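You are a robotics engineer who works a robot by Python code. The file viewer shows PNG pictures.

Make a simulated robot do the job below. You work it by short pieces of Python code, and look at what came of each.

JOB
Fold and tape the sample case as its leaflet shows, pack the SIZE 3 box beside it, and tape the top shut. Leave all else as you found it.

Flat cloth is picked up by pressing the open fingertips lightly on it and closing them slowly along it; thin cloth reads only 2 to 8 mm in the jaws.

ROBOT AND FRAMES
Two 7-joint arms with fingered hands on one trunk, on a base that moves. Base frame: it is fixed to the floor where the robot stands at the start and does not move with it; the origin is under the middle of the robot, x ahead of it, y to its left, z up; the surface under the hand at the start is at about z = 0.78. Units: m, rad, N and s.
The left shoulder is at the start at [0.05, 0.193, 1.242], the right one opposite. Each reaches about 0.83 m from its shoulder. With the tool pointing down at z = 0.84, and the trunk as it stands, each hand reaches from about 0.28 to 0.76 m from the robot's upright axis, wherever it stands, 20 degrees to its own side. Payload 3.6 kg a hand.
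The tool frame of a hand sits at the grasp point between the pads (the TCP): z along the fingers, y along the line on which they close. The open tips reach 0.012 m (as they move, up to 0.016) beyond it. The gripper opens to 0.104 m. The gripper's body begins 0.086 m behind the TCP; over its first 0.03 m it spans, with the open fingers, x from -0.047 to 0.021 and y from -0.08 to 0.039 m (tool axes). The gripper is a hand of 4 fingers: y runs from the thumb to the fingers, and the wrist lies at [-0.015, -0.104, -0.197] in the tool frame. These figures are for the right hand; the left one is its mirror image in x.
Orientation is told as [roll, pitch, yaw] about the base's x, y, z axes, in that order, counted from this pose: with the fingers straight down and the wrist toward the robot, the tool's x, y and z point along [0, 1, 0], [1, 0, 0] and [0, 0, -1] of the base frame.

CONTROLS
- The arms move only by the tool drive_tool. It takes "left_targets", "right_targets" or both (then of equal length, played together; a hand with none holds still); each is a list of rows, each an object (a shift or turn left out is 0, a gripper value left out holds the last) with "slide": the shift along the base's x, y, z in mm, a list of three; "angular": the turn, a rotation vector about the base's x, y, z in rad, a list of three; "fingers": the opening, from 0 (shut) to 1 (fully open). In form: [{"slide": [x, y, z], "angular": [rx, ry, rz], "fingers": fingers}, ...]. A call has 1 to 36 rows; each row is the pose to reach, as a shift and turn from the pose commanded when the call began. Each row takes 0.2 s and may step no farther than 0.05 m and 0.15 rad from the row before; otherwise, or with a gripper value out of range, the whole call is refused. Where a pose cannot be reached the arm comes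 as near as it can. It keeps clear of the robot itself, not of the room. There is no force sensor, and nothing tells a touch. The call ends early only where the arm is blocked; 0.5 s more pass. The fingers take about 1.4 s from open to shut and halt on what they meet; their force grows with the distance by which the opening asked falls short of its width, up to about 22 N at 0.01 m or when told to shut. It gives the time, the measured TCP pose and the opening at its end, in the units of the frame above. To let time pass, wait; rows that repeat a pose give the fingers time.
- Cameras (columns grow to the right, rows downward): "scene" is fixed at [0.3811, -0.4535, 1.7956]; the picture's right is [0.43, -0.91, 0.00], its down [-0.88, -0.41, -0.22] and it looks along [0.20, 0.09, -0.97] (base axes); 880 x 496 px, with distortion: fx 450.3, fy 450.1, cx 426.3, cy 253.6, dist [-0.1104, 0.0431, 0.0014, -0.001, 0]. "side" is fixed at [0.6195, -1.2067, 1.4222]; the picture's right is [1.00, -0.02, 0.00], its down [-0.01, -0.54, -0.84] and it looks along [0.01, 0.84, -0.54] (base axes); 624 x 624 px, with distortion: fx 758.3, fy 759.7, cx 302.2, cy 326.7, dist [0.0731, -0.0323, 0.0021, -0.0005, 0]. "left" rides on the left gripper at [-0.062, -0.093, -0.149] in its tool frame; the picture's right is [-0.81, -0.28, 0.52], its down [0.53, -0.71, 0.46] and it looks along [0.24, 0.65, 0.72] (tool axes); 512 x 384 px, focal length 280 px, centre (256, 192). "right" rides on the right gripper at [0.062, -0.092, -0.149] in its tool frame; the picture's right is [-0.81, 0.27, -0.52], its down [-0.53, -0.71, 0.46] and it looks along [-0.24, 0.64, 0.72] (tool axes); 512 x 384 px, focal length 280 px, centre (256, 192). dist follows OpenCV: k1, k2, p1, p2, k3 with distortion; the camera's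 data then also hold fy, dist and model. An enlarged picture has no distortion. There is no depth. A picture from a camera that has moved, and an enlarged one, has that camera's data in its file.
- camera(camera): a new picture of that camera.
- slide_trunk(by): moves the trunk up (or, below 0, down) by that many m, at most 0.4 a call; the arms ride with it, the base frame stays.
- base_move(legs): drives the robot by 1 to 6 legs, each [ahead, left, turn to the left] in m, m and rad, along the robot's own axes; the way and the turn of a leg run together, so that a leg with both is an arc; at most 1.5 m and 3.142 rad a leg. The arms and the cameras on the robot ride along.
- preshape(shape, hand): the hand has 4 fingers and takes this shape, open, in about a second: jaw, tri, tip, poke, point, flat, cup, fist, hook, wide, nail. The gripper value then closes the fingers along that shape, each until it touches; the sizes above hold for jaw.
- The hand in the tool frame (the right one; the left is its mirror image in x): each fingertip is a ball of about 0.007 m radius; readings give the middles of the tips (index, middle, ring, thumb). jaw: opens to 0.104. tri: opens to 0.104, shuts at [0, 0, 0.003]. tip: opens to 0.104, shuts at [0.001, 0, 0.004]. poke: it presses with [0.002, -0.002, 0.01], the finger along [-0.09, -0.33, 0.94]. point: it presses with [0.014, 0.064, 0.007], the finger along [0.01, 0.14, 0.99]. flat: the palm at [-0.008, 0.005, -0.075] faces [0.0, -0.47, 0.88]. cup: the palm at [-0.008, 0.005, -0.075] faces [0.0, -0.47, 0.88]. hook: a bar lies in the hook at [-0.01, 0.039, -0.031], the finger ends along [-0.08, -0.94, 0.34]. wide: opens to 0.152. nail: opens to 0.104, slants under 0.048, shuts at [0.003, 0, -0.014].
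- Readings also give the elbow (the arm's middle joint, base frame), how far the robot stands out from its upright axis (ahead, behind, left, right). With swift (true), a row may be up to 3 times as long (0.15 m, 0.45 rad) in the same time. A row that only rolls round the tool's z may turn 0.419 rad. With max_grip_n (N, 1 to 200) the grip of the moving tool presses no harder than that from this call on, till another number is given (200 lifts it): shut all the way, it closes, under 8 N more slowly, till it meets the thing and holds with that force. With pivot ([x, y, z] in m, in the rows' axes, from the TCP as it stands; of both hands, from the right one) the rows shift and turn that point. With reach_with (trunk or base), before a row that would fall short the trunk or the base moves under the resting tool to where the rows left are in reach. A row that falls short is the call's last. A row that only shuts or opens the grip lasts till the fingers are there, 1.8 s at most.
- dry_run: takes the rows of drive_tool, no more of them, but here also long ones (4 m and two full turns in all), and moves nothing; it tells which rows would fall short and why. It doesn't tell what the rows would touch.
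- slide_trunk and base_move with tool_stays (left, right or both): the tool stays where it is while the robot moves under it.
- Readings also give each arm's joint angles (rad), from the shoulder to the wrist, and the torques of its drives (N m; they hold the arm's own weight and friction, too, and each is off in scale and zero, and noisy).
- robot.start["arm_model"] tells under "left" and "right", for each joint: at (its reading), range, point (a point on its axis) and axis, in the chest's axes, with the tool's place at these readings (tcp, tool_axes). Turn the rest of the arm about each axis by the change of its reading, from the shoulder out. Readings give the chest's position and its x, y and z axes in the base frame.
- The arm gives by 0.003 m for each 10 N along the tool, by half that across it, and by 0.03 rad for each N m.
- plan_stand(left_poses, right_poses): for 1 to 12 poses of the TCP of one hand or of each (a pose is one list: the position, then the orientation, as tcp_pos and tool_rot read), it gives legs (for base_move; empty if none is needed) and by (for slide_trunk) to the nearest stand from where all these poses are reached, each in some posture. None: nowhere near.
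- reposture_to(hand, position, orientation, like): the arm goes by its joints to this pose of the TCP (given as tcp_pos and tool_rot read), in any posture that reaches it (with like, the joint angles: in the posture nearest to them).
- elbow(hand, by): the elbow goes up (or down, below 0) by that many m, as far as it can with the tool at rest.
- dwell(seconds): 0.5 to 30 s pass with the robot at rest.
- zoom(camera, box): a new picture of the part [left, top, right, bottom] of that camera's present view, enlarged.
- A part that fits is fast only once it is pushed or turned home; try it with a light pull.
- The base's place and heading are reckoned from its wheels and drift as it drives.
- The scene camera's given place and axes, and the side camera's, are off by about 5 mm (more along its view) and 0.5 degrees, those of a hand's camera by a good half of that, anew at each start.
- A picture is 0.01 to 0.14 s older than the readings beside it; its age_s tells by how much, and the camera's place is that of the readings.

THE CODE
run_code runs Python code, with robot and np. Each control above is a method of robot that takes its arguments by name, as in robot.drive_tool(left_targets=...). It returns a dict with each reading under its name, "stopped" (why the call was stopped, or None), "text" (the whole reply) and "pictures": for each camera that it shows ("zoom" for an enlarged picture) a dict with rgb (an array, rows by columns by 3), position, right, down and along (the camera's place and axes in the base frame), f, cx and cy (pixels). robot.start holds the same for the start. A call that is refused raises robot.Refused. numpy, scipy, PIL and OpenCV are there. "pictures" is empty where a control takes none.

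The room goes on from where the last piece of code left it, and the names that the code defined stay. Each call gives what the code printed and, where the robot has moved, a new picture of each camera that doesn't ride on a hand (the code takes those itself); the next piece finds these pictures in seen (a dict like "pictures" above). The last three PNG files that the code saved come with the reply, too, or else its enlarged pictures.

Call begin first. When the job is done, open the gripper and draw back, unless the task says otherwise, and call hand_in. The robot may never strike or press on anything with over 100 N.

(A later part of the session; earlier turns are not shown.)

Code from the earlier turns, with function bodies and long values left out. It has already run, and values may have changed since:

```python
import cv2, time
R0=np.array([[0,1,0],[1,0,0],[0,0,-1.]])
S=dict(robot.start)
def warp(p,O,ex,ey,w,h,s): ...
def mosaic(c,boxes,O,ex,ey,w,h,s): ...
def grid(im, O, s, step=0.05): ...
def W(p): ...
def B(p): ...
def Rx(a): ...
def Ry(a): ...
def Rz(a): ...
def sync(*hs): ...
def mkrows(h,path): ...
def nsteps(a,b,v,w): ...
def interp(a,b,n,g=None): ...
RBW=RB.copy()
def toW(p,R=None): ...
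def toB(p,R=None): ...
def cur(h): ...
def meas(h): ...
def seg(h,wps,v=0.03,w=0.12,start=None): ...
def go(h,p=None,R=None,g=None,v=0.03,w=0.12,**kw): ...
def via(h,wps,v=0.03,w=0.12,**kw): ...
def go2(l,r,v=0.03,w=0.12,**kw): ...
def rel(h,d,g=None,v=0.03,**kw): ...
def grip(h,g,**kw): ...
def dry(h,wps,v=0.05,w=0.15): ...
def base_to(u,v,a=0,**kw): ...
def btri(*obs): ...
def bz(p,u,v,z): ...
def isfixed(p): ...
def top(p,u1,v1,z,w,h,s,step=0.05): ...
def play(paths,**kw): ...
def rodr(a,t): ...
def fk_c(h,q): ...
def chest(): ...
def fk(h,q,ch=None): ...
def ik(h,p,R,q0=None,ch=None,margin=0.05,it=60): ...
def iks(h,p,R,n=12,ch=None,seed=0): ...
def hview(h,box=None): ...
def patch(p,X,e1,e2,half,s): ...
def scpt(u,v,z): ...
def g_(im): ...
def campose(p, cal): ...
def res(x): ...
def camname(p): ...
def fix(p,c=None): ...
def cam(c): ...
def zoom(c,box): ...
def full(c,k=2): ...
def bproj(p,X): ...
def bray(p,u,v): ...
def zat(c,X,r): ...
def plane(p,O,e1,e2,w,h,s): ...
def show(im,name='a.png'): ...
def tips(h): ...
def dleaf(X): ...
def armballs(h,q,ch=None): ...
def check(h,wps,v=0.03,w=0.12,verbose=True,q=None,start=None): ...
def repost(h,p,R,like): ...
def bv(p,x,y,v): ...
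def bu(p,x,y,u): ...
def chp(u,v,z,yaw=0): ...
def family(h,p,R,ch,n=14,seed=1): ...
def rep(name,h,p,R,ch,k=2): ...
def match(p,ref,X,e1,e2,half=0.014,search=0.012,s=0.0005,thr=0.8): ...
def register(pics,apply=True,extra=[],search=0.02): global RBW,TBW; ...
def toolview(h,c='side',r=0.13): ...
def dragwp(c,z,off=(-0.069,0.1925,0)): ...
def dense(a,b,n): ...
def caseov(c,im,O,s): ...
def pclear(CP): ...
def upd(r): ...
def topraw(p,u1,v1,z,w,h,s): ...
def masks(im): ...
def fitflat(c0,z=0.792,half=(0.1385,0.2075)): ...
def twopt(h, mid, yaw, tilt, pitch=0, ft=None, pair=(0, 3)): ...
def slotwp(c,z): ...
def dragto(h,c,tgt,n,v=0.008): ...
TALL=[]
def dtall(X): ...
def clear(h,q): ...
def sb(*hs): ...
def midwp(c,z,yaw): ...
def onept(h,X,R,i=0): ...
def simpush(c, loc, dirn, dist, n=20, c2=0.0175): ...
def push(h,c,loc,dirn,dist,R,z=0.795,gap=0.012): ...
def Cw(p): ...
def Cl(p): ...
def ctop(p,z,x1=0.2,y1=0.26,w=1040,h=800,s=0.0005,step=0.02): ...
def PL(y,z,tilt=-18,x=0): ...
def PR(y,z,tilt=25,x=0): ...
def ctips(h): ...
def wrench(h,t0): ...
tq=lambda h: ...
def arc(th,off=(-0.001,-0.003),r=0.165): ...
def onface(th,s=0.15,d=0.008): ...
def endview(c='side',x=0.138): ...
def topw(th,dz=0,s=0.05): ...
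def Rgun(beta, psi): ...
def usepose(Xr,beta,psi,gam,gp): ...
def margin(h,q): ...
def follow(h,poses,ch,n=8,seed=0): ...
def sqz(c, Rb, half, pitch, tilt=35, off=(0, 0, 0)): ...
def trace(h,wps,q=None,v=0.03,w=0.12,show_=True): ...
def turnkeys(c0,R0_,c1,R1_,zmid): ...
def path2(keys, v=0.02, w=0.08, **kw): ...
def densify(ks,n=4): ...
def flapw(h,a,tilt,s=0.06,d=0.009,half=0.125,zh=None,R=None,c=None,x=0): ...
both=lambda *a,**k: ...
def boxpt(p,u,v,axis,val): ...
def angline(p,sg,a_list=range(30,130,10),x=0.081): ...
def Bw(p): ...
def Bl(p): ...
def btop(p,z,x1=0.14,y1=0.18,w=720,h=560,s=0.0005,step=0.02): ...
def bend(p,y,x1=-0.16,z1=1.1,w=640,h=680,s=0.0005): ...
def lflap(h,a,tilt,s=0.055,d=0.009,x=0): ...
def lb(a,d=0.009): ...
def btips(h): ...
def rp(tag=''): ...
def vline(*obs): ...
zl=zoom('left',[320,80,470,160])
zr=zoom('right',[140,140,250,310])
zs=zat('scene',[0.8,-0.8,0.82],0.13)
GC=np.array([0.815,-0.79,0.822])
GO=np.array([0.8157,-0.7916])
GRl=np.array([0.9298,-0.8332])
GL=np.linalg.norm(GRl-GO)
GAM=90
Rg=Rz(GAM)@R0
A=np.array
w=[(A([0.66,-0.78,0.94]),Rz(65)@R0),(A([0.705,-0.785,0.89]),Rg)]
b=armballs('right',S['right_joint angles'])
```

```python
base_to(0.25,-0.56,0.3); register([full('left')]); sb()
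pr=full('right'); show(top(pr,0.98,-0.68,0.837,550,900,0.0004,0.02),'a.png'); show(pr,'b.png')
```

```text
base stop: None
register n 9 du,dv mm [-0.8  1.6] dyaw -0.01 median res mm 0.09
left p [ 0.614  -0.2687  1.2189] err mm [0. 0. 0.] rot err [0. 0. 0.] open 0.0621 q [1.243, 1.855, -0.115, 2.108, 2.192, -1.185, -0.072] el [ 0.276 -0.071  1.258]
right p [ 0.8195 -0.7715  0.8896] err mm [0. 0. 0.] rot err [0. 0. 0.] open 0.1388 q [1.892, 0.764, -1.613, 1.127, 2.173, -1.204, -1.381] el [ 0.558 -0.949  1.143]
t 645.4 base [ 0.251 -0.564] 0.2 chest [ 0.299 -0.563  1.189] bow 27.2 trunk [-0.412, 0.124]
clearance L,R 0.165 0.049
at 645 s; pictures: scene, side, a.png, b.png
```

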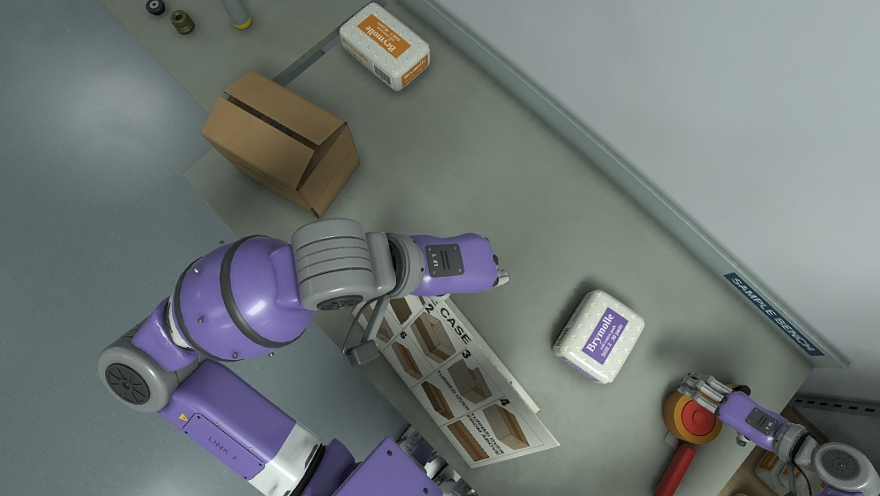

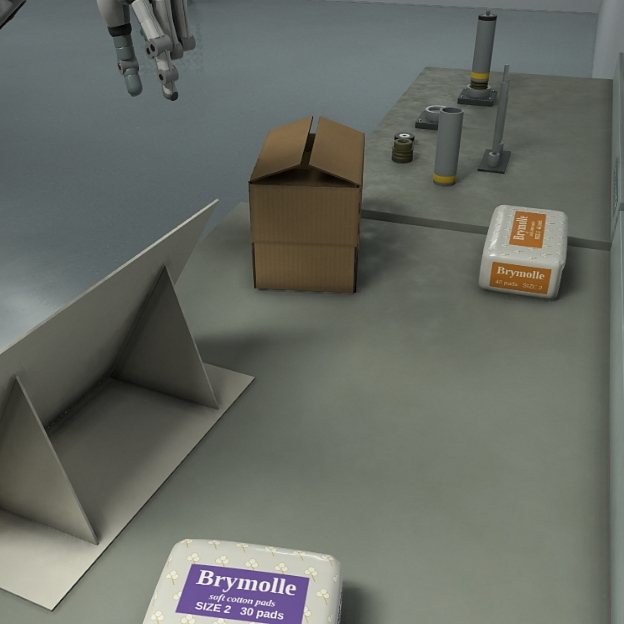

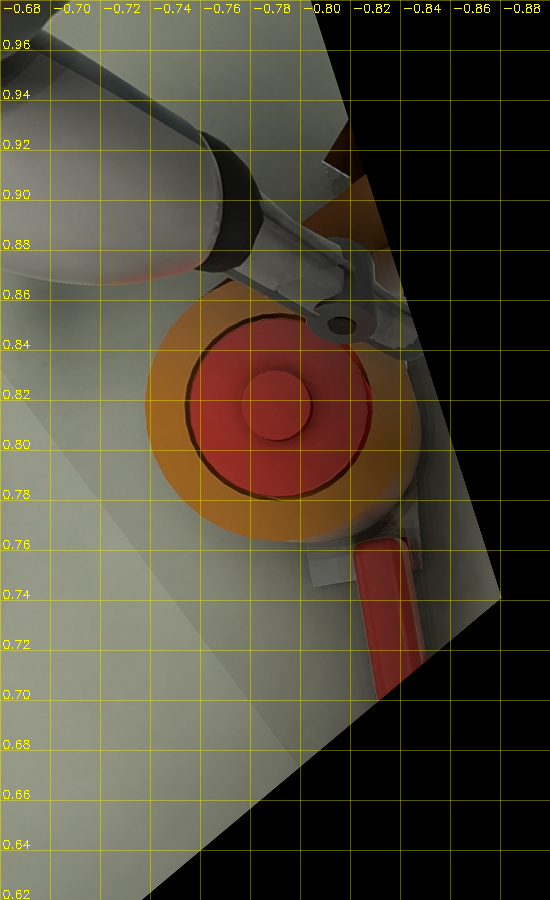

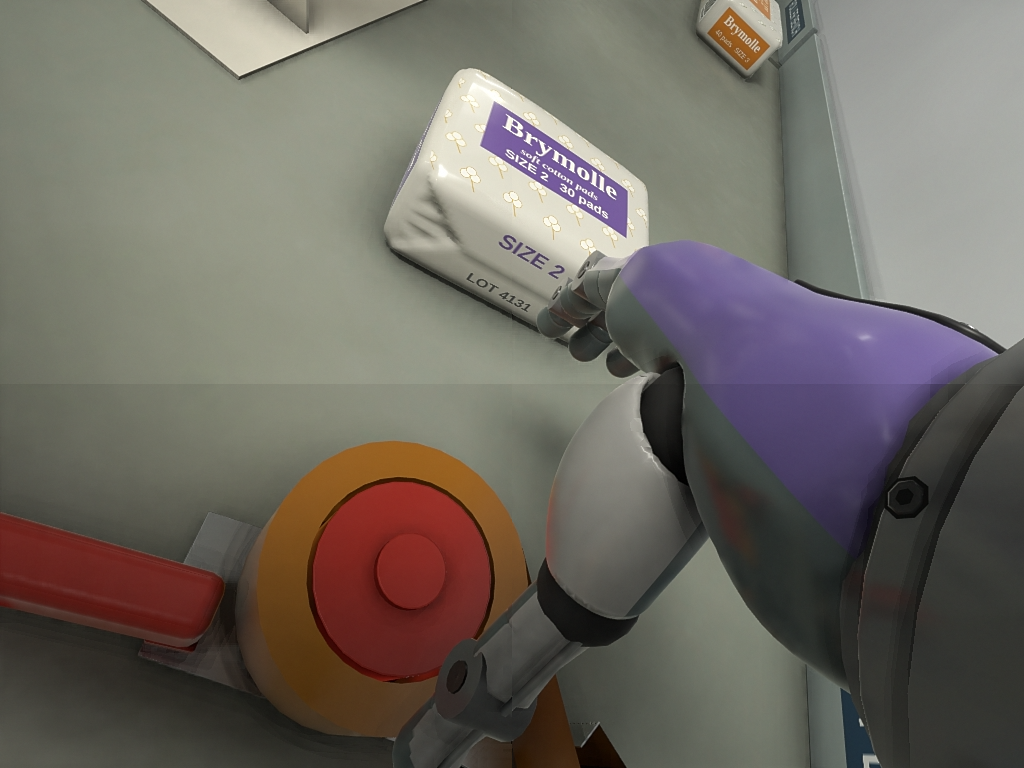

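```python
gp=A([0.8125,-0.7916,0.820])
assert check('right',[(gp+[0,0,0.04],Rg),(gp,Rg)])
go('right',gp+[0,0,0.04],Rg,v=0.015); go('right',gp,Rg,v=0.008); sb('right'); print(S['right_fingertips']); tR=tq('right')
show(cam('right'),'a.png')
grip('right',0.3); upd(robot.dwell(seconds=0.5)); print(S['right_opening'],S['right_fingertips']); sb('right')
show(cam('right'),'b.png'); show(zat('scene',[0.81,-0.8,0.83],0.13),'c.png')
```

```text
right worst (0.67, 'j5 row 3') fails [] leaf 0.034 q_end [ 1.76  0.75 -1.61  1.02  2.2  -1.15 -1.54] elbow [ 0.56 -0.95  1.11]
right p [ 0.8124 -0.7907  0.8206] err mm [-0.1  0.9  0.6] rot err [-0.3 -0.1  0.2] open 0.1388 q [1.742, 0.745, -1.576, 1.019, 2.162, -1.162, -1.524] el [ 0.558 -0.945  1.104]
t 647.8 base [ 0.252 -0.564] 0.2 chest [ 0.299 -0.563  1.188] bow 27.2 trunk [-0.412, 0.124]
clearance L,R 0.164 0.041
[[0.0061, 0.0753, -0.0086], [-0.0111, 0.076, -0.0058], [-0.0272, 0.0755, -0.0107], [-0.0005, -0.0763, -0.0089]]
0.097 [[0.0076, 0.0599, 0.0017], [-0.0102, 0.0551, 0.0032], [-0.0281, 0.05, -0.0012], [0.0008, -0.0624, 0.0001]]
right p [ 0.8127 -0.791   0.8249] err mm [0.2 0.6 4.9] rot err [-0.3  0.2  0.1] open 0.097 q [1.749, 0.74, -1.576, 1.009, 2.162, -1.175, -1.522] el [ 0.557 -0.947  1.106]
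t 649.9 base [ 0.252 -0.564] 0.2 chest [ 0.299 -0.563  1.188] bow 27.2 trunk [-0.412, 0.124]
clearance L,R 0.163 0.042
at 650 s; pictures: scene, side, a.png, b.png, c.png
```

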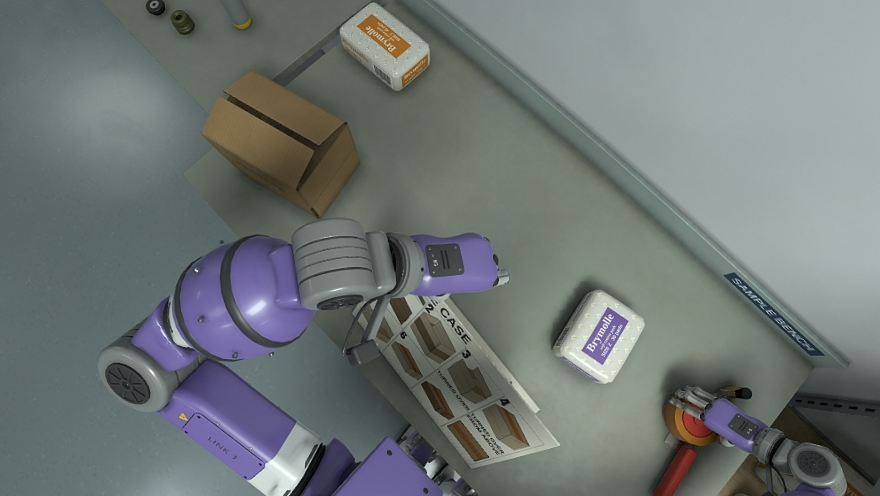

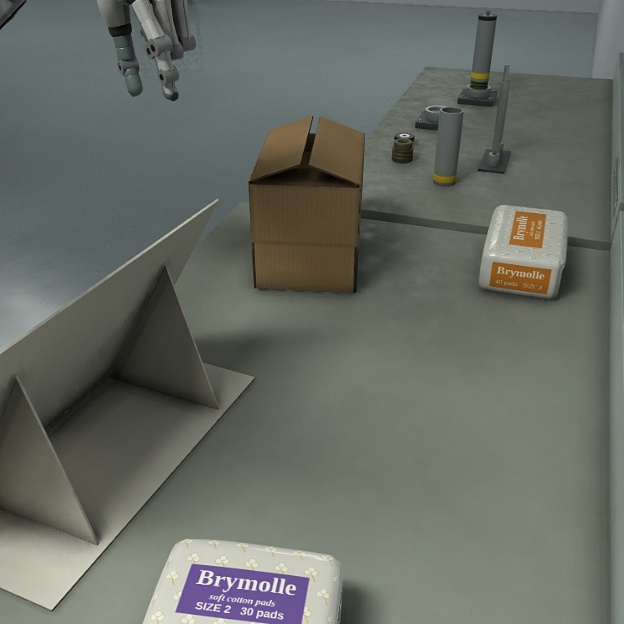

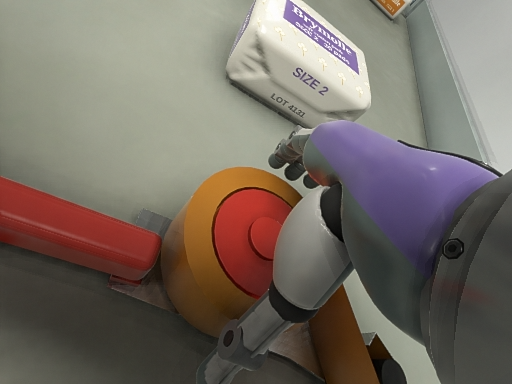

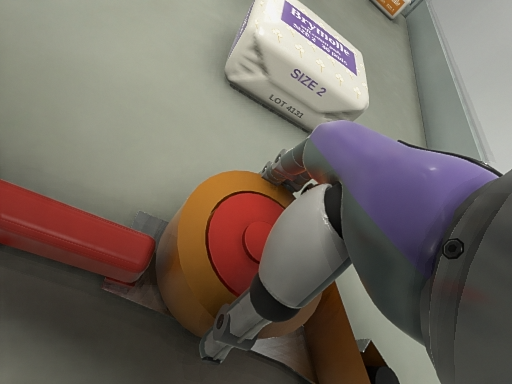

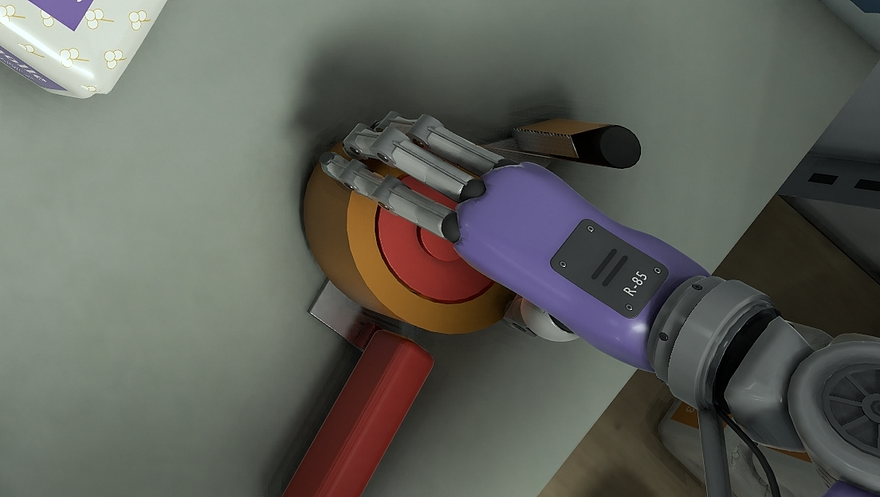

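```python
go('right',gp+[0,0,0.025],Rg,v=0.004); upd(robot.dwell(seconds=2)); sb('right'); print(S['right_opening'],S['right_fingertips'],wrench('right',tR))
show(cam('right'),'b.png'); show(zat('scene',[0.81,-0.8,0.83],0.13),'c.png')
```

```text
right p [ 0.8138 -0.7911  0.845 ] err mm [1.3 0.5 0. ] rot err [0.2 0.1 0.1] open 0.0981 q [1.806, 0.773, -1.611, 1.068, 2.19, -1.176, -1.489] el [ 0.555 -0.951  1.118]
t 653.7 base [ 0.252 -0.564] 0.2 chest [ 0.301 -0.564  1.187] bow 27.3 trunk [-0.412, 0.124]
clearance L,R 0.164 0.036
0.0981 [[0.0062, 0.059, 0.0023], [-0.0112, 0.0573, 0.0033], [-0.0263, 0.0535, 0.0], [0.0003, -0.0615, 0.001]] [ 0.3  0.5 -5. ]
at 654 s; pictures: scene, side, b.png, c.png
```

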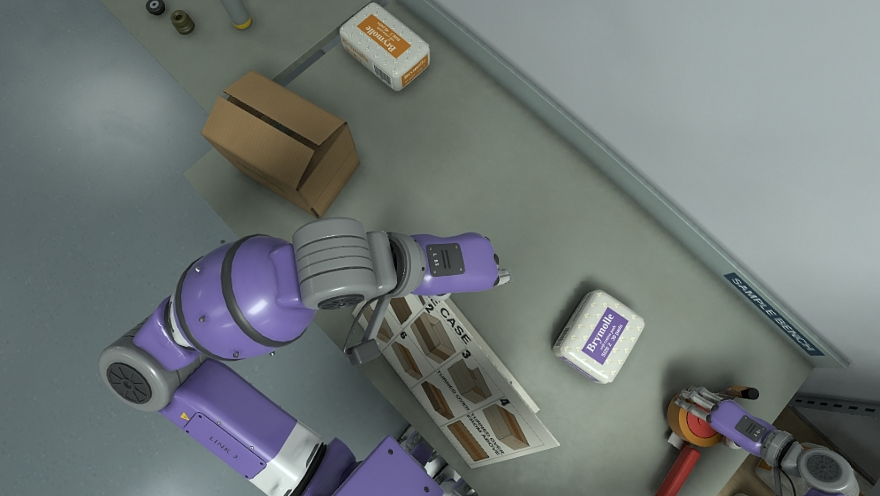

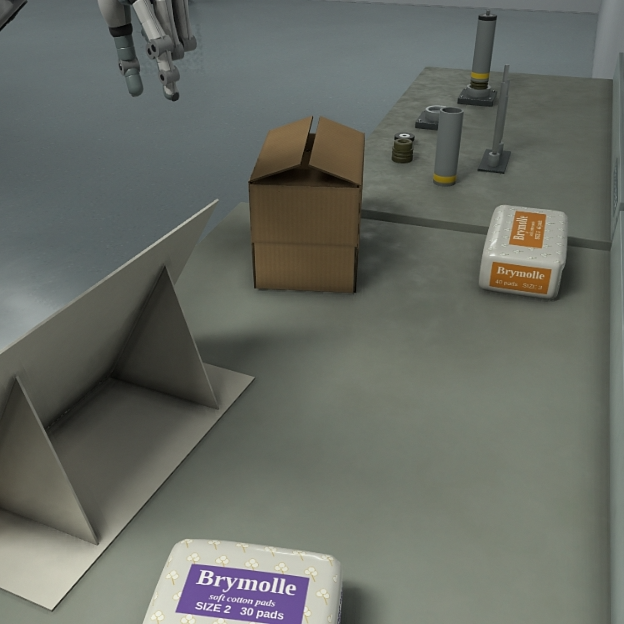

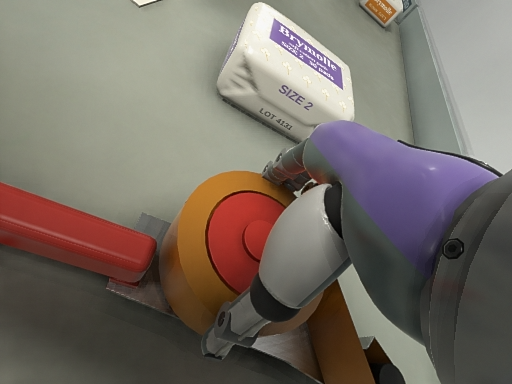

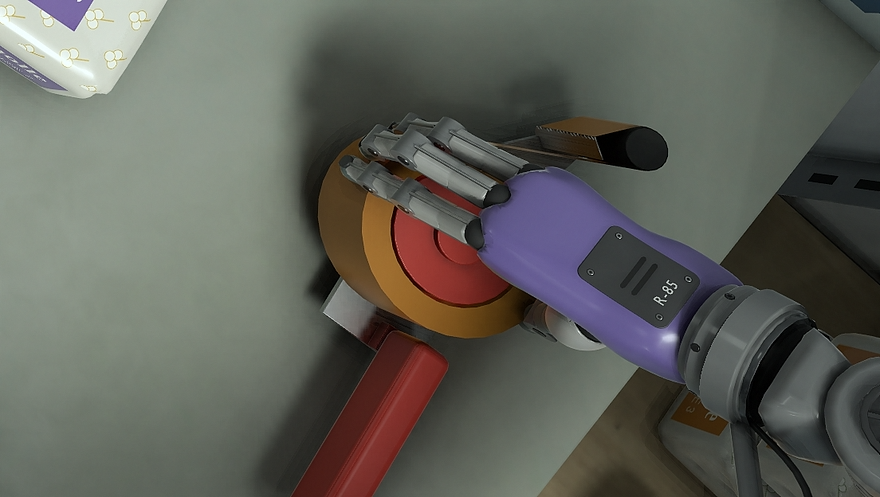

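```python
gref=cam('right')
def gdiff(name='a.png'):
    p=cam('right'); e=cv2.Canny(cv2.cvtColor(gref['rgb'].astype(np.uint8),cv2.COLOR_RGB2GRAY),30,70); r=gref['rgb'].astype(int); m=cv2.dilate(((r[...,0]-r[...,2])>35).astype(np.uint8),np.ones((5,5)))>0
    im=p['rgb'].astype(np.uint8).copy(); im[(e>0)&m]=(0,255,255); show(cv2.resize(im,None,fx=1.6,fy=1.6),name)
base_to(0.14,-0.56,0.2); sb('right')
via('right',[(A([0.66,-0.76,0.86]),Rz(60)@R0)],v=0.02,w=0.1); upd(robot.dwell(seconds=3)); sb('right'); print(S['right_fingertips']); gdiff()
```

```text
base stop: None
right p [ 0.6985 -0.7868  0.8471] err mm [0. 0. 0.] rot err [0. 0. 0.] open 0.0981 q [1.808, 0.775, -1.609, 1.072, 2.189, -1.178, -1.487] el [ 0.441 -0.953  1.115]
t 655.3 base [ 0.134 -0.561] 0.2 chest [ 0.186 -0.56   1.187] bow 27.3 trunk [-0.411, 0.125]
clearance L,R 0.175 0.058
right p [ 0.6608 -0.7606  0.8595] err mm [ 0.8 -0.6 -0.5] rot err [-0.   0.   0.2] open 0.0978 q [1.916, 1.028, -1.782, 1.665, 1.84, -0.681, -0.607] el [ 0.389 -1.006  1.148]
t 659.9 base [ 0.134 -0.561] 0.2 chest [ 0.187 -0.561  1.187] bow 27.3 trunk [-0.411, 0.125]
clearance L,R 0.174 0.104
[[0.0062, 0.059, 0.0023], [-0.0112, 0.0573, 0.0033], [-0.0275, 0.053, 0.0007], [0.0003, -0.0615, 0.001]]
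at 660 s; pictures: scene, side, a.png
```

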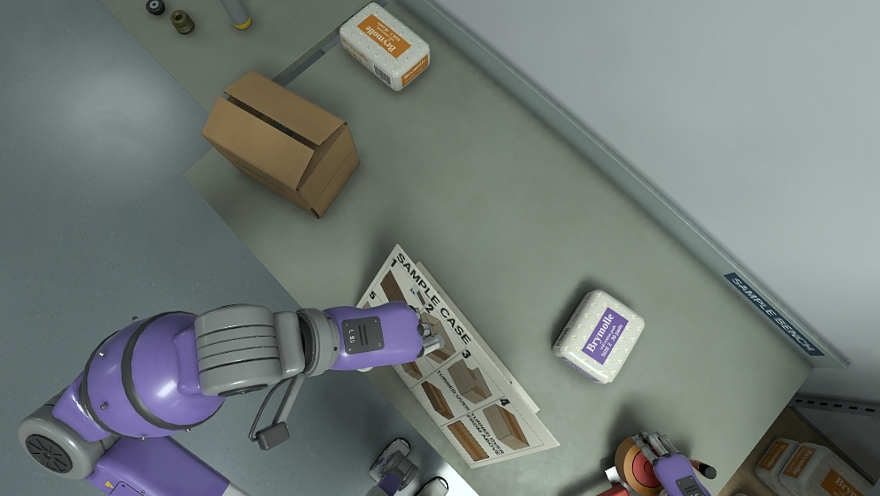

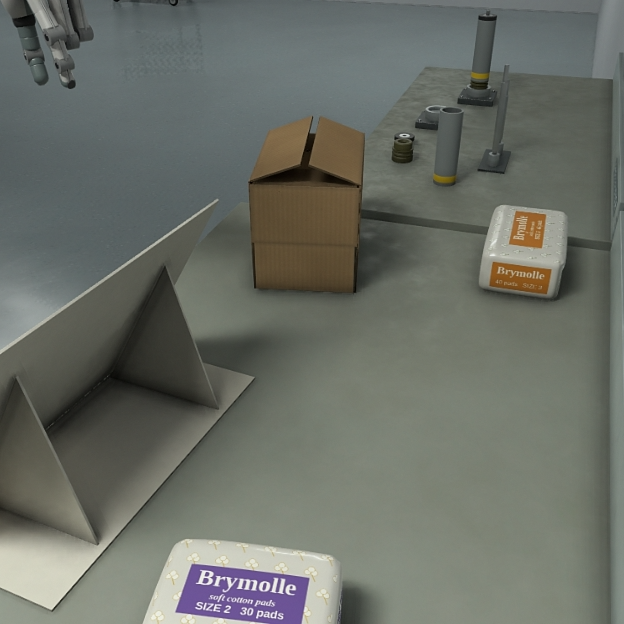

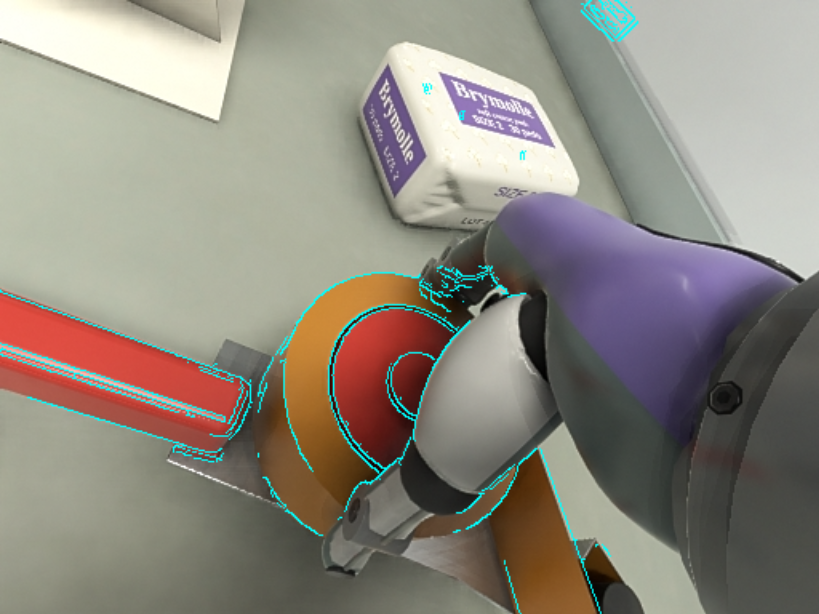

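```python
GP=A([-0.1171,0.0422,0.0125])
def gpose(Xr,beta,psi): return usepose(A(Xr),beta,psi,GAM,GP)
pu=gpose([0.60,-0.79,0.83],85,140)
w=[(A([0.62,-0.77,0.96]),Rz(60)@R0),pu]; trace('right',w); print(pu)
print(robot.dry_run(right_targets=mkrows('right',seg('right',w)))['text'])
```

```text
r [ 2.13  1.2  -1.74  1.92  1.83 -0.87 -0.44] err 0.0 step 0.08 clear 0.124
   r [-0.01  0.42  0.19  2.05  2.83 -0.32 -1.13] err 0.0 step 0.9 clear 0.167
(array([ 0.5833, -0.7923,  0.954 ]), array([[-0.3241,  0.6941,  0.6428],
       [ 0.272 , -0.5824,  0.766 ],
       [ 0.9061,  0.4231,  0.    ]]))
every row is in reach
right fingertips at the last pose, as now bent (base frame): [[0.297, -0.995, 0.983], [0.301, -0.999, 0.967], [0.3, -1.003, 0.951], [0.243, -0.903, 0.927]]
at 660 s; pictures: scene, side
```

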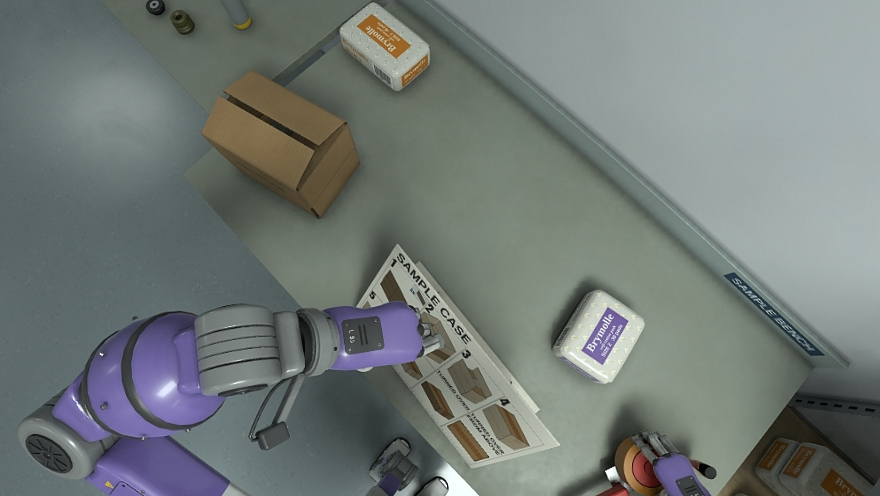

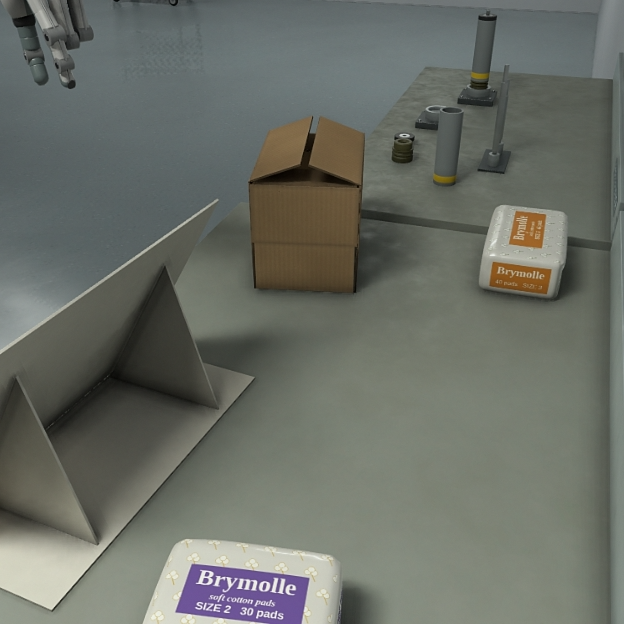

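```python
GPTS=A([[0.9298,-0.8332,0.8387],[0.9298,-0.8332,0.783],[0.630,-0.85,0.832],[0.630,-0.85,0.795],[0.7417,-0.7913,0.782]])
GT=(GPTS-A([0.8127,-0.791,0.8249]))@Rg     # gun points in the tool frame
def gunpts(p,R): return p+GT@R.T
def gunclear(w):
    a=cur('right'); m=9; zm=9
    for b in w:
        for p,R,_ in interp(a,b,10):
            X=gunpts(p,R); m=min(m,dleaf(X).min(),dtall(X).min()); zm=min(zm,X[:,2].min())
        a=b
    print('gun clearance',round(m,3),'lowest',round(zm,3))
w=[(A([0.62,-0.80,0.93]),Rz(35)@R0),(A([0.61,-0.81,0.95]),Rz(0)@Rx(25)@R0),(A([0.60,-0.81,0.96]),Rz(-30)@Rx(55)@R0),(A([0.60,-0.80,0.96]),Rz(-45)@Rx(80)@R0),gpose([0.61,-0.80,0.83],85,135)]
trace('right',w); gunclear(w)
```

```text
r [ 2.14  1.3  -1.85  2.05  1.38 -0.76  0.21] err 0.0 step 0.23 clear 0.147
   r [ 2.11  1.47 -1.83  2.13  1.29 -0.65  0.92] err 0.0 step 0.12 clear 0.141
   r [ 2.06  1.65 -2.05  2.33  0.08 -0.42  2.5 ] err 0.0 step 0.3 clear 0.14
   r [ 2.5   1.88 -2.54  2.45 -0.34 -0.52  2.97] err 0.064 step 0.37 clear 0.138
   r [ 2.86  2.54 -2.54  2.28 -0.93  0.26  2.96] err 0.121 step 0.59 clear 0.124
gun clearance 0.088 lowest 0.824
at 660 s; pictures: none, as the robot has not moved
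```

```python
w=[(A([0.64,-0.80,0.92]),Rz(35)@R0),(A([0.66,-0.81,0.93]),Rz(5)@Rx(25)@R0)]; gunclear(w)
via('right',w,v=0.02,w=0.1); sb('right')
upd(robot.elbow(hand='right',by=-0.22)); sb('right')
w=[(A([0.66,-0.81,0.95]),Rz(-25)@Rx(55)@R0),gpose([0.66,-0.80,0.83],85,135)]
trace('right',w); gunclear(w); gdiff()
```

```text
gun clearance 0.099 lowest 0.823
right p [ 0.6623 -0.811   0.9291] err mm [ 2.3 -1.  -0.9] rot err [ 0.1  0.2 -0. ] open 0.0975 q [2.021, 1.302, -1.789, 1.866, 1.525, -0.581, 0.616] el [ 0.314 -1.047  1.17 ]
t 662.8 base [ 0.134 -0.561] 0.2 chest [ 0.187 -0.561  1.187] bow 27.4 trunk [-0.411, 0.125]
clearance L,R 0.175 0.097
right p [ 0.6615 -0.8115  0.928 ] err mm [ 1.5 -1.5 -2. ] rot err [ 0.2  0.2 -0. ] open 0.098 q [0.819, 0.632, 0.059, 1.866, 1.018, -1.475, 0.302] el [ 0.32  -0.939  0.951]
t 665.4 base [ 0.134 -0.561] 0.2 chest [ 0.186 -0.56   1.188] bow 27.3 trunk [-0.411, 0.125]
clearance L,R 0.175 0.098
   r [ 0.55  0.36  0.36  2.07  0.9  -1.25  0.73] err 0.0 step 0.07 clear 0.112
   r [ 0.32 -0.04  0.46  1.93  1.76 -0.62 -0.37] err 0.0 step 0.26 clear 0.138
gun clearance 0.111 lowest 0.821
at 665 s; pictures: scene, side, a.png
```

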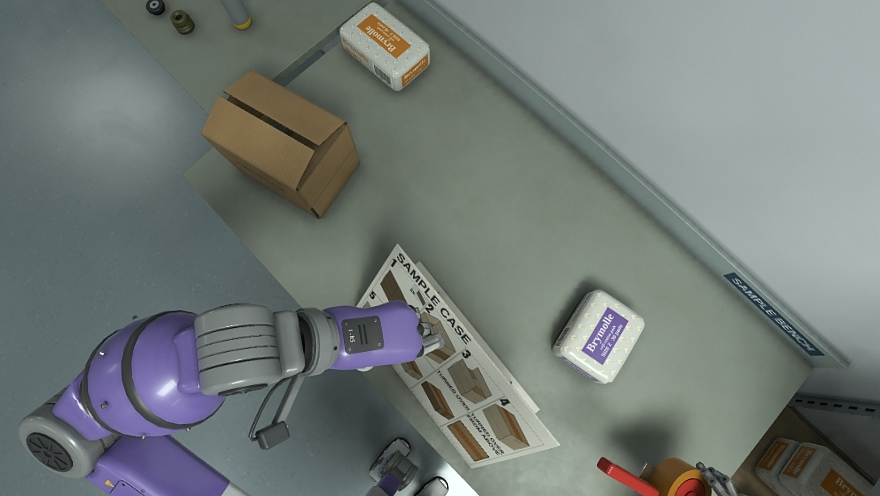

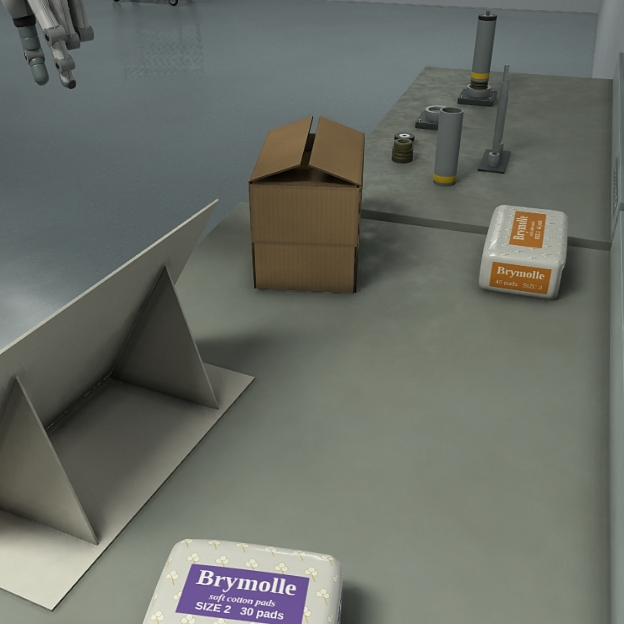

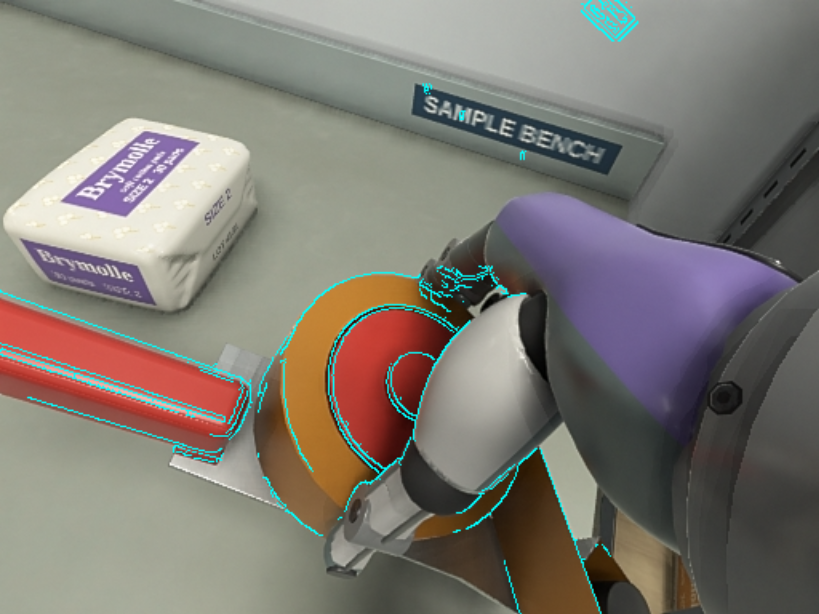

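```python
import inspect
sb('left','right')
```

```text
left p [ 0.5    -0.266   1.2204] err mm [-0.1 -1.1  0.3] rot err [0. 0. 0.] open 0.0621 q [1.244, 1.85, -0.112, 2.108, 2.189, -1.192, -0.068] el [ 0.168 -0.066  1.256]
right p [ 0.6615 -0.8115  0.928 ] err mm [ 1.5 -1.5 -2. ] rot err [ 0.2  0.2 -0. ] open 0.098 q [0.819, 0.632, 0.059, 1.866, 1.018, -1.475, 0.302] el [ 0.32  -0.939  0.951]
t 665.4 base [ 0.134 -0.561] 0.2 chest [ 0.186 -0.56   1.188] bow 27.3 trunk [-0.411, 0.125]
clearance L,R 0.175 0.098
at 665 s; pictures: none, as the robot has not moved
```

```python
show(cam('scene'),'a.png'); show(cam('side'),'b.png'); show(cam('right'),'c.png')
```

```text
at 665 s; pictures: a.png, b.png, c.png
```

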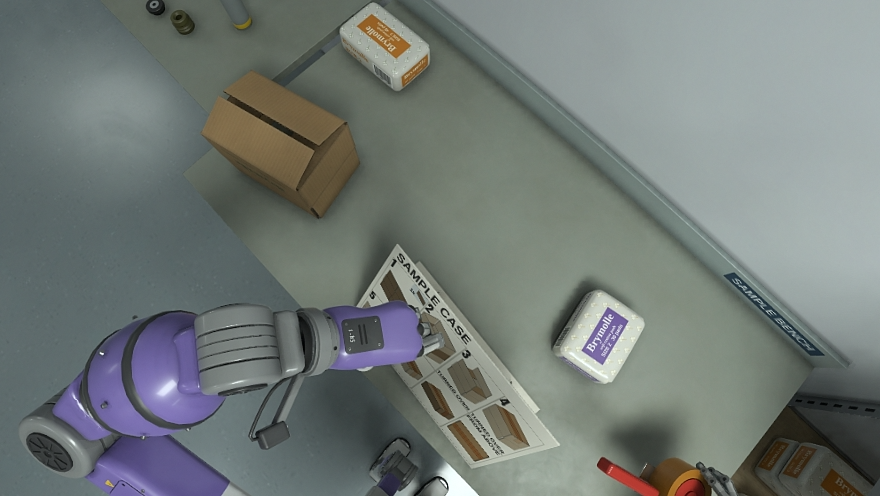

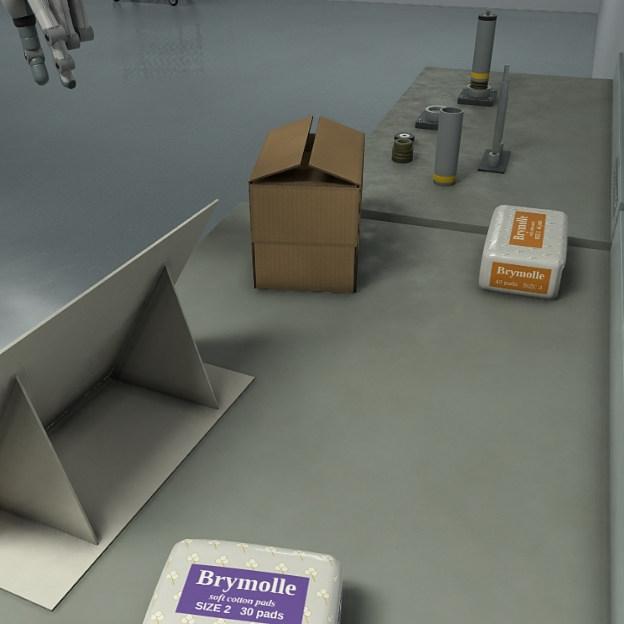

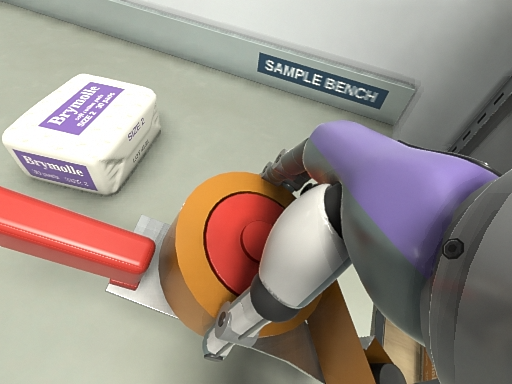

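```python
print(GT.round(3))
w=[(A([0.66,-0.81,0.95]),Rz(-25)@Rx(55)@R0),gpose([0.66,-0.80,0.83],85,135)]
trace('right',w); gunclear(w); check('right',w)
print(w[-1][0], S['right_fingertips'])
```

```text
[[-0.117 -0.042 -0.014]
 [-0.117 -0.042  0.042]
 [ 0.183 -0.059 -0.007]
 [ 0.183 -0.059  0.03 ]
 [ 0.071 -0.     0.043]]
   r [ 0.55  0.36  0.36  2.07  0.9  -1.25  0.73] err 0.0 step 0.07 clear 0.112
   r [ 0.32 -0.04  0.46  1.93  1.76 -0.62 -0.37] err 0.0 step 0.26 clear 0.138
gun clearance 0.111 lowest 0.821
right worst (0.36, 'j2 row 13') fails [] leaf 0.103 q_end [ 0.32 -0.04  0.46  1.93  1.76 -0.62 -0.37] elbow [ 0.18 -0.75  0.87]
[ 0.6432 -0.8008  0.954 ] [[0.006, 0.0593, 0.003], [-0.0112, 0.0573, 0.0033], [-0.0275, 0.053, 0.0007], [0.0003, -0.0615, 0.001]]
at 665 s; pictures: none, as the robot has not moved
```

```python
via('right',w[:1],v=0.025,w=0.08); sb('right')
via('right',w[1:],v=0.025,w=0.08); sb('right'); gdiff('a.png')
```

```text
right p [ 0.6606 -0.8121  0.9489] err mm [ 0.6 -2.1 -1.1] rot err [-0.   0.  -0.2] open 0.0977 q [0.552, 0.367, 0.356, 2.061, 0.901, -1.239, 0.731] el [ 0.255 -0.875  0.892]
t 667.9 base [ 0.134 -0.561] 0.2 chest [ 0.186 -0.56   1.188] bow 27.2 trunk [-0.411, 0.125]
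clearance L,R 0.175 0.111
right p [ 0.645  -0.8018  0.9533] err mm [ 1.9 -0.9 -0.7] rot err [-0.1  0.1  0.2] open 0.0977 q [0.265, 0.099, 0.346, 1.93, 1.925, -0.468, -0.44] el [ 0.167 -0.792  0.868]
t 671.0 base [ 0.134 -0.561] 0.2 chest [ 0.186 -0.56   1.186] bow 27.3 trunk [-0.411, 0.125]
clearance L,R 0.173 0.136
at 671 s; pictures: scene, side, a.png
```

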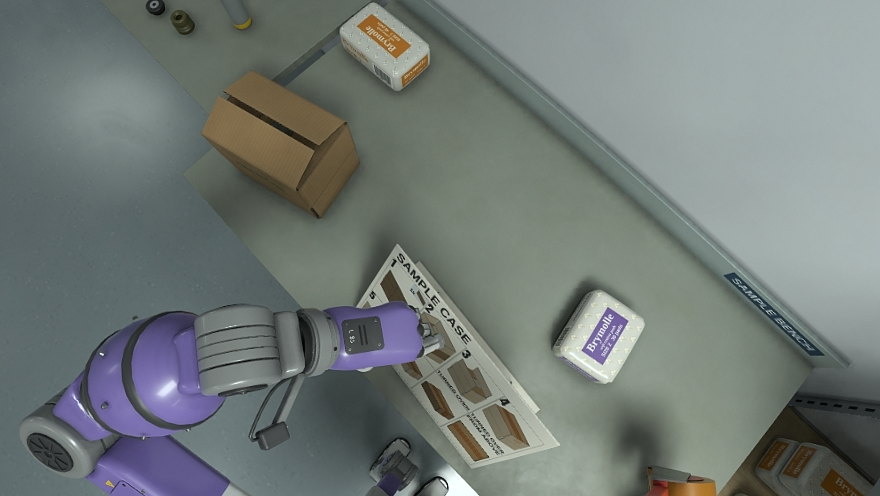

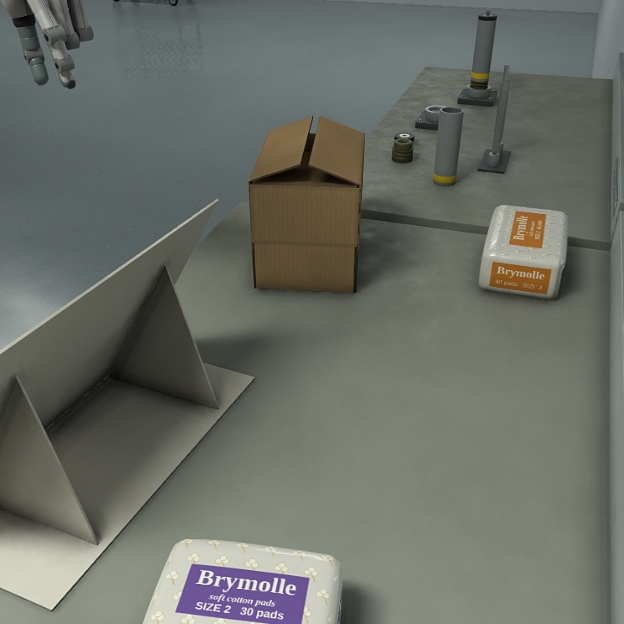

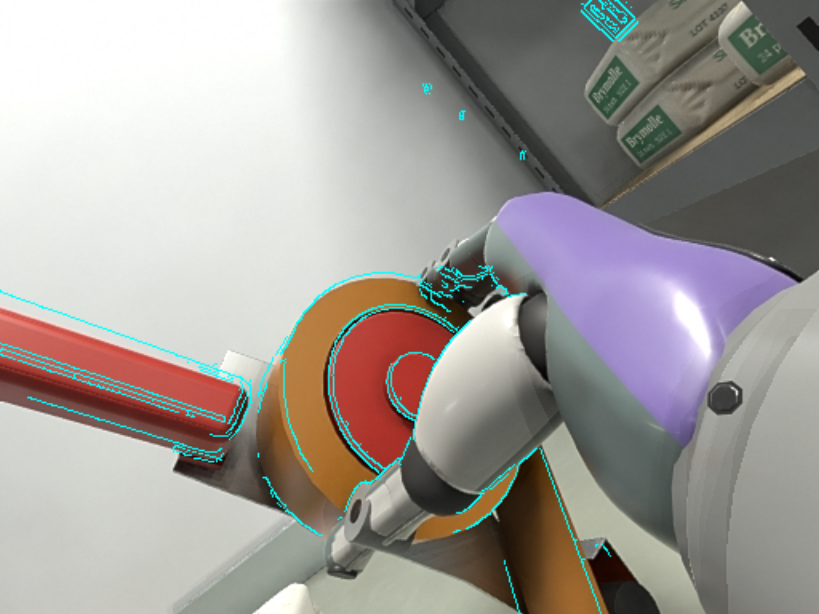

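```python
r=upd(robot.slide_trunk(by=0.06)); sync(); print(r['stopped']); sb('left','right')
w=[gpose([0.66,-0.79,1.0],85,135),gpose([0.66,-0.78,1.10],85,135)]
trace('right',w); gunclear(w); check('right',w)
```

```text
None
left p [ 0.5008 -0.2655  1.2792] err mm [0. 0. 0.] rot err [0. 0. 0.] open 0.0621 q [0.892, 1.682, 0.169, 2.075, 2.047, -1.299, 0.01] el [ 0.189 -0.059  1.291]
right p [ 0.6445 -0.8014  1.0113] err mm [0. 0. 0.] rot err [0. 0. 0.] open 0.0977 q [0.257, -0.023, 0.438, 1.854, 1.78, -0.609, -0.408] el [ 0.181 -0.759  0.932]
t 672.3 base [ 0.134 -0.561] 0.2 chest [ 0.166 -0.561  1.251] bow 20.3 trunk [-0.471, 0.065]
clearance L,R 0.233 0.136
   r [ 0.29  0.11  0.35  2.17  1.16 -0.51  0.38] err 0.0 step 0.24 clear 0.147
   r [ 0.55  0.05  0.4   2.35  0.79 -0.86  0.77] err 0.0 step 0.12 clear 0.156
gun clearance 0.181 lowest 0.899
right worst (0.17, 'j4 row 7') fails [] leaf 0.139 q_end [ 0.55  0.05  0.4   2.35  0.79 -0.86  0.77] elbow [ 0.27 -0.78  0.94]
at 672 s; pictures: scene, side
```

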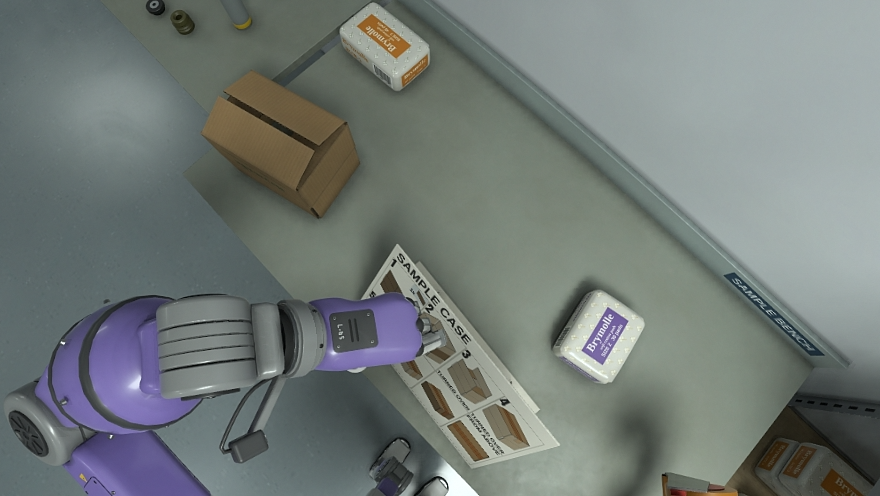

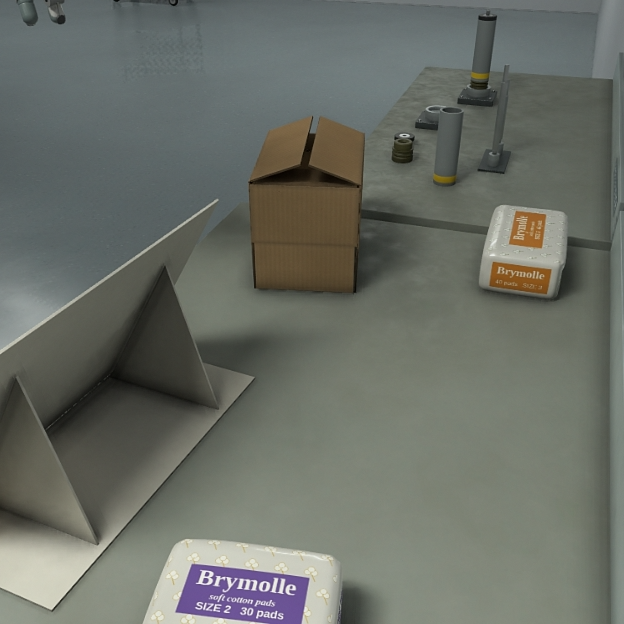

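```python
w=[gpose([0.68,-0.79,1.0],85,135),gpose([0.69,-0.78,1.11],85,135)]
check('right',w); via('right',w,v=0.025); sb('right')
```

```text
right worst (0.26, 'j4 row 7') fails [] leaf 0.137 q_end [ 0.65  0.05  0.37  2.25  0.75 -0.86  0.76] elbow [ 0.3  -0.78  0.95]
right p [ 0.6733 -0.7815  1.2366] err mm [ 0.1 -0.7  2.6] rot err [0.2 0.2 0.1] open 0.0975 q [0.604, 0.202, 0.288, 2.251, 0.696, -0.763, 0.941] el [ 0.286 -0.822  0.956]
t 674.8 base [ 0.134 -0.561] 0.2 chest [ 0.166 -0.561  1.252] bow 20.3 trunk [-0.471, 0.065]
clearance L,R 0.234 0.145
at 675 s; pictures: scene, side
```

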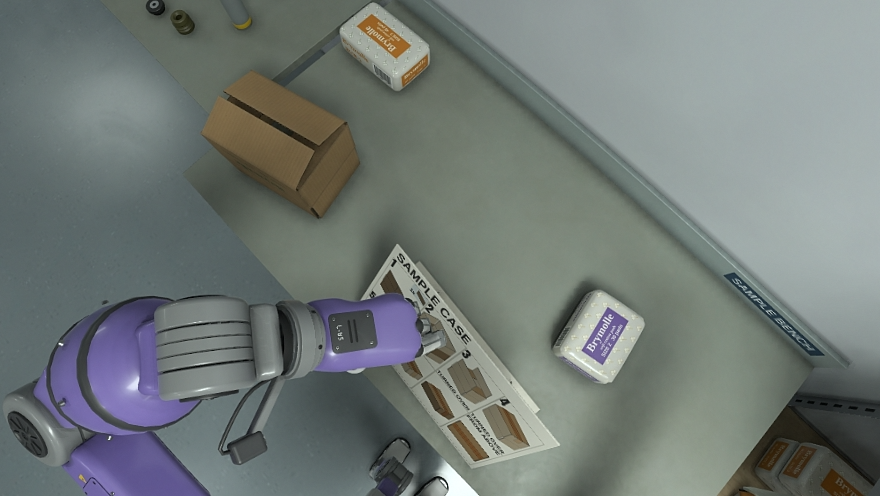

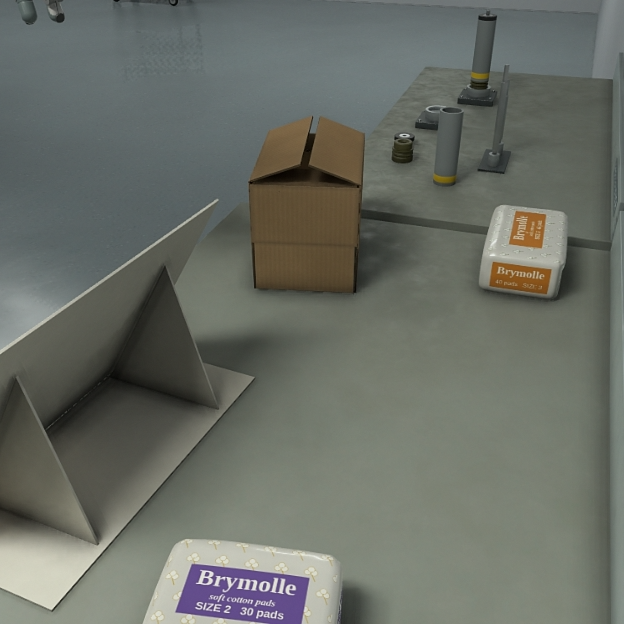

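```python
def basenow():
    x,y,h=S['robot x, y, heading']; p=toB(A([x,y,0]),np.eye(3))[0]; return p[0],p[1],np.degrees(h-np.arctan2(RBW[1,0],RBW[0,0]))
def driveclear(route):
    u0,v0,a0=basenow(); B=np.vstack([armballs(h,S[h+'_joint angles']) for h in('left','right')])
    G=gunpts(*meas('right')); B=np.vstack([B,np.c_[G,np.full(len(G),0.02)]])
    L=(B[:,:3]-[u0,v0,0])@Rz(a0); a=A([u0,v0,a0])
    for b in route:
        m=9
        for t in np.linspace(0,1,25):
            x=a+(A(b)-a)*t; X=L@Rz(x[2]).T+[x[0],x[1],0]; m=min(m,(np.minimum(dleaf(X),dtall(X))-B[:,3]).min())
        print(b,'clear',round(m,3)); a=A(b)
print(basenow())
driveclear([(0.10,-0.56,0),(0.10,0.2,0),(0.10,0.2,-32),(0.10,0.5,-32),(0.168,0.513,-32)])
print(gunpts(*meas('right')).round(3))
```

```text
(np.float64(0.13350255054270363), np.float64(-0.5608304911172787), np.float64(0.16823778231077754))
(0.1, -0.56, 0) clear 0.145
(0.1, 0.2, 0) clear 0.055
(0.1, 0.2, -32) clear 0.046
(0.1, 0.5, -32) clear 0.101
(0.168, 0.513, -32) clear 0.164
[[ 0.671 -0.799  1.113]
 [ 0.71  -0.759  1.113]
 [ 0.576 -0.695  1.378]
 [ 0.602 -0.669  1.378]
 [ 0.682 -0.73   1.301]]
at 675 s; pictures: none, as the robot has not moved
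```

```python
driveclear([(0.07,-0.56,0),(0.07,0.3,0),(0.07,0.3,-32),(0.10,0.5,-32),(0.168,0.513,-32)])
base_to(0.07,-0.56,0); base_to(0.07,0.30,0); sb('right')
```

```text
(0.07, -0.56, 0) clear 0.145
(0.07, 0.3, 0) clear 0.047
(0.07, 0.3, -32) clear 0.078
(0.1, 0.5, -32) clear 0.135
(0.168, 0.513, -32) clear 0.164
base stop: None
base stop: None
right p [0.607  0.0834 1.2372] err mm [0. 0. 0.] rot err [0. 0. 0.] open 0.0975 q [0.606, 0.202, 0.286, 2.25, 0.698, -0.761, 0.939] el [0.221 0.038 0.958]
t 683.8 base [0.07  0.305] -0.0 chest [0.101 0.306 1.252] bow 20.3 trunk [-0.471, 0.065]
clearance L,R 0.444 0.198
at 684 s; pictures: scene, side
```

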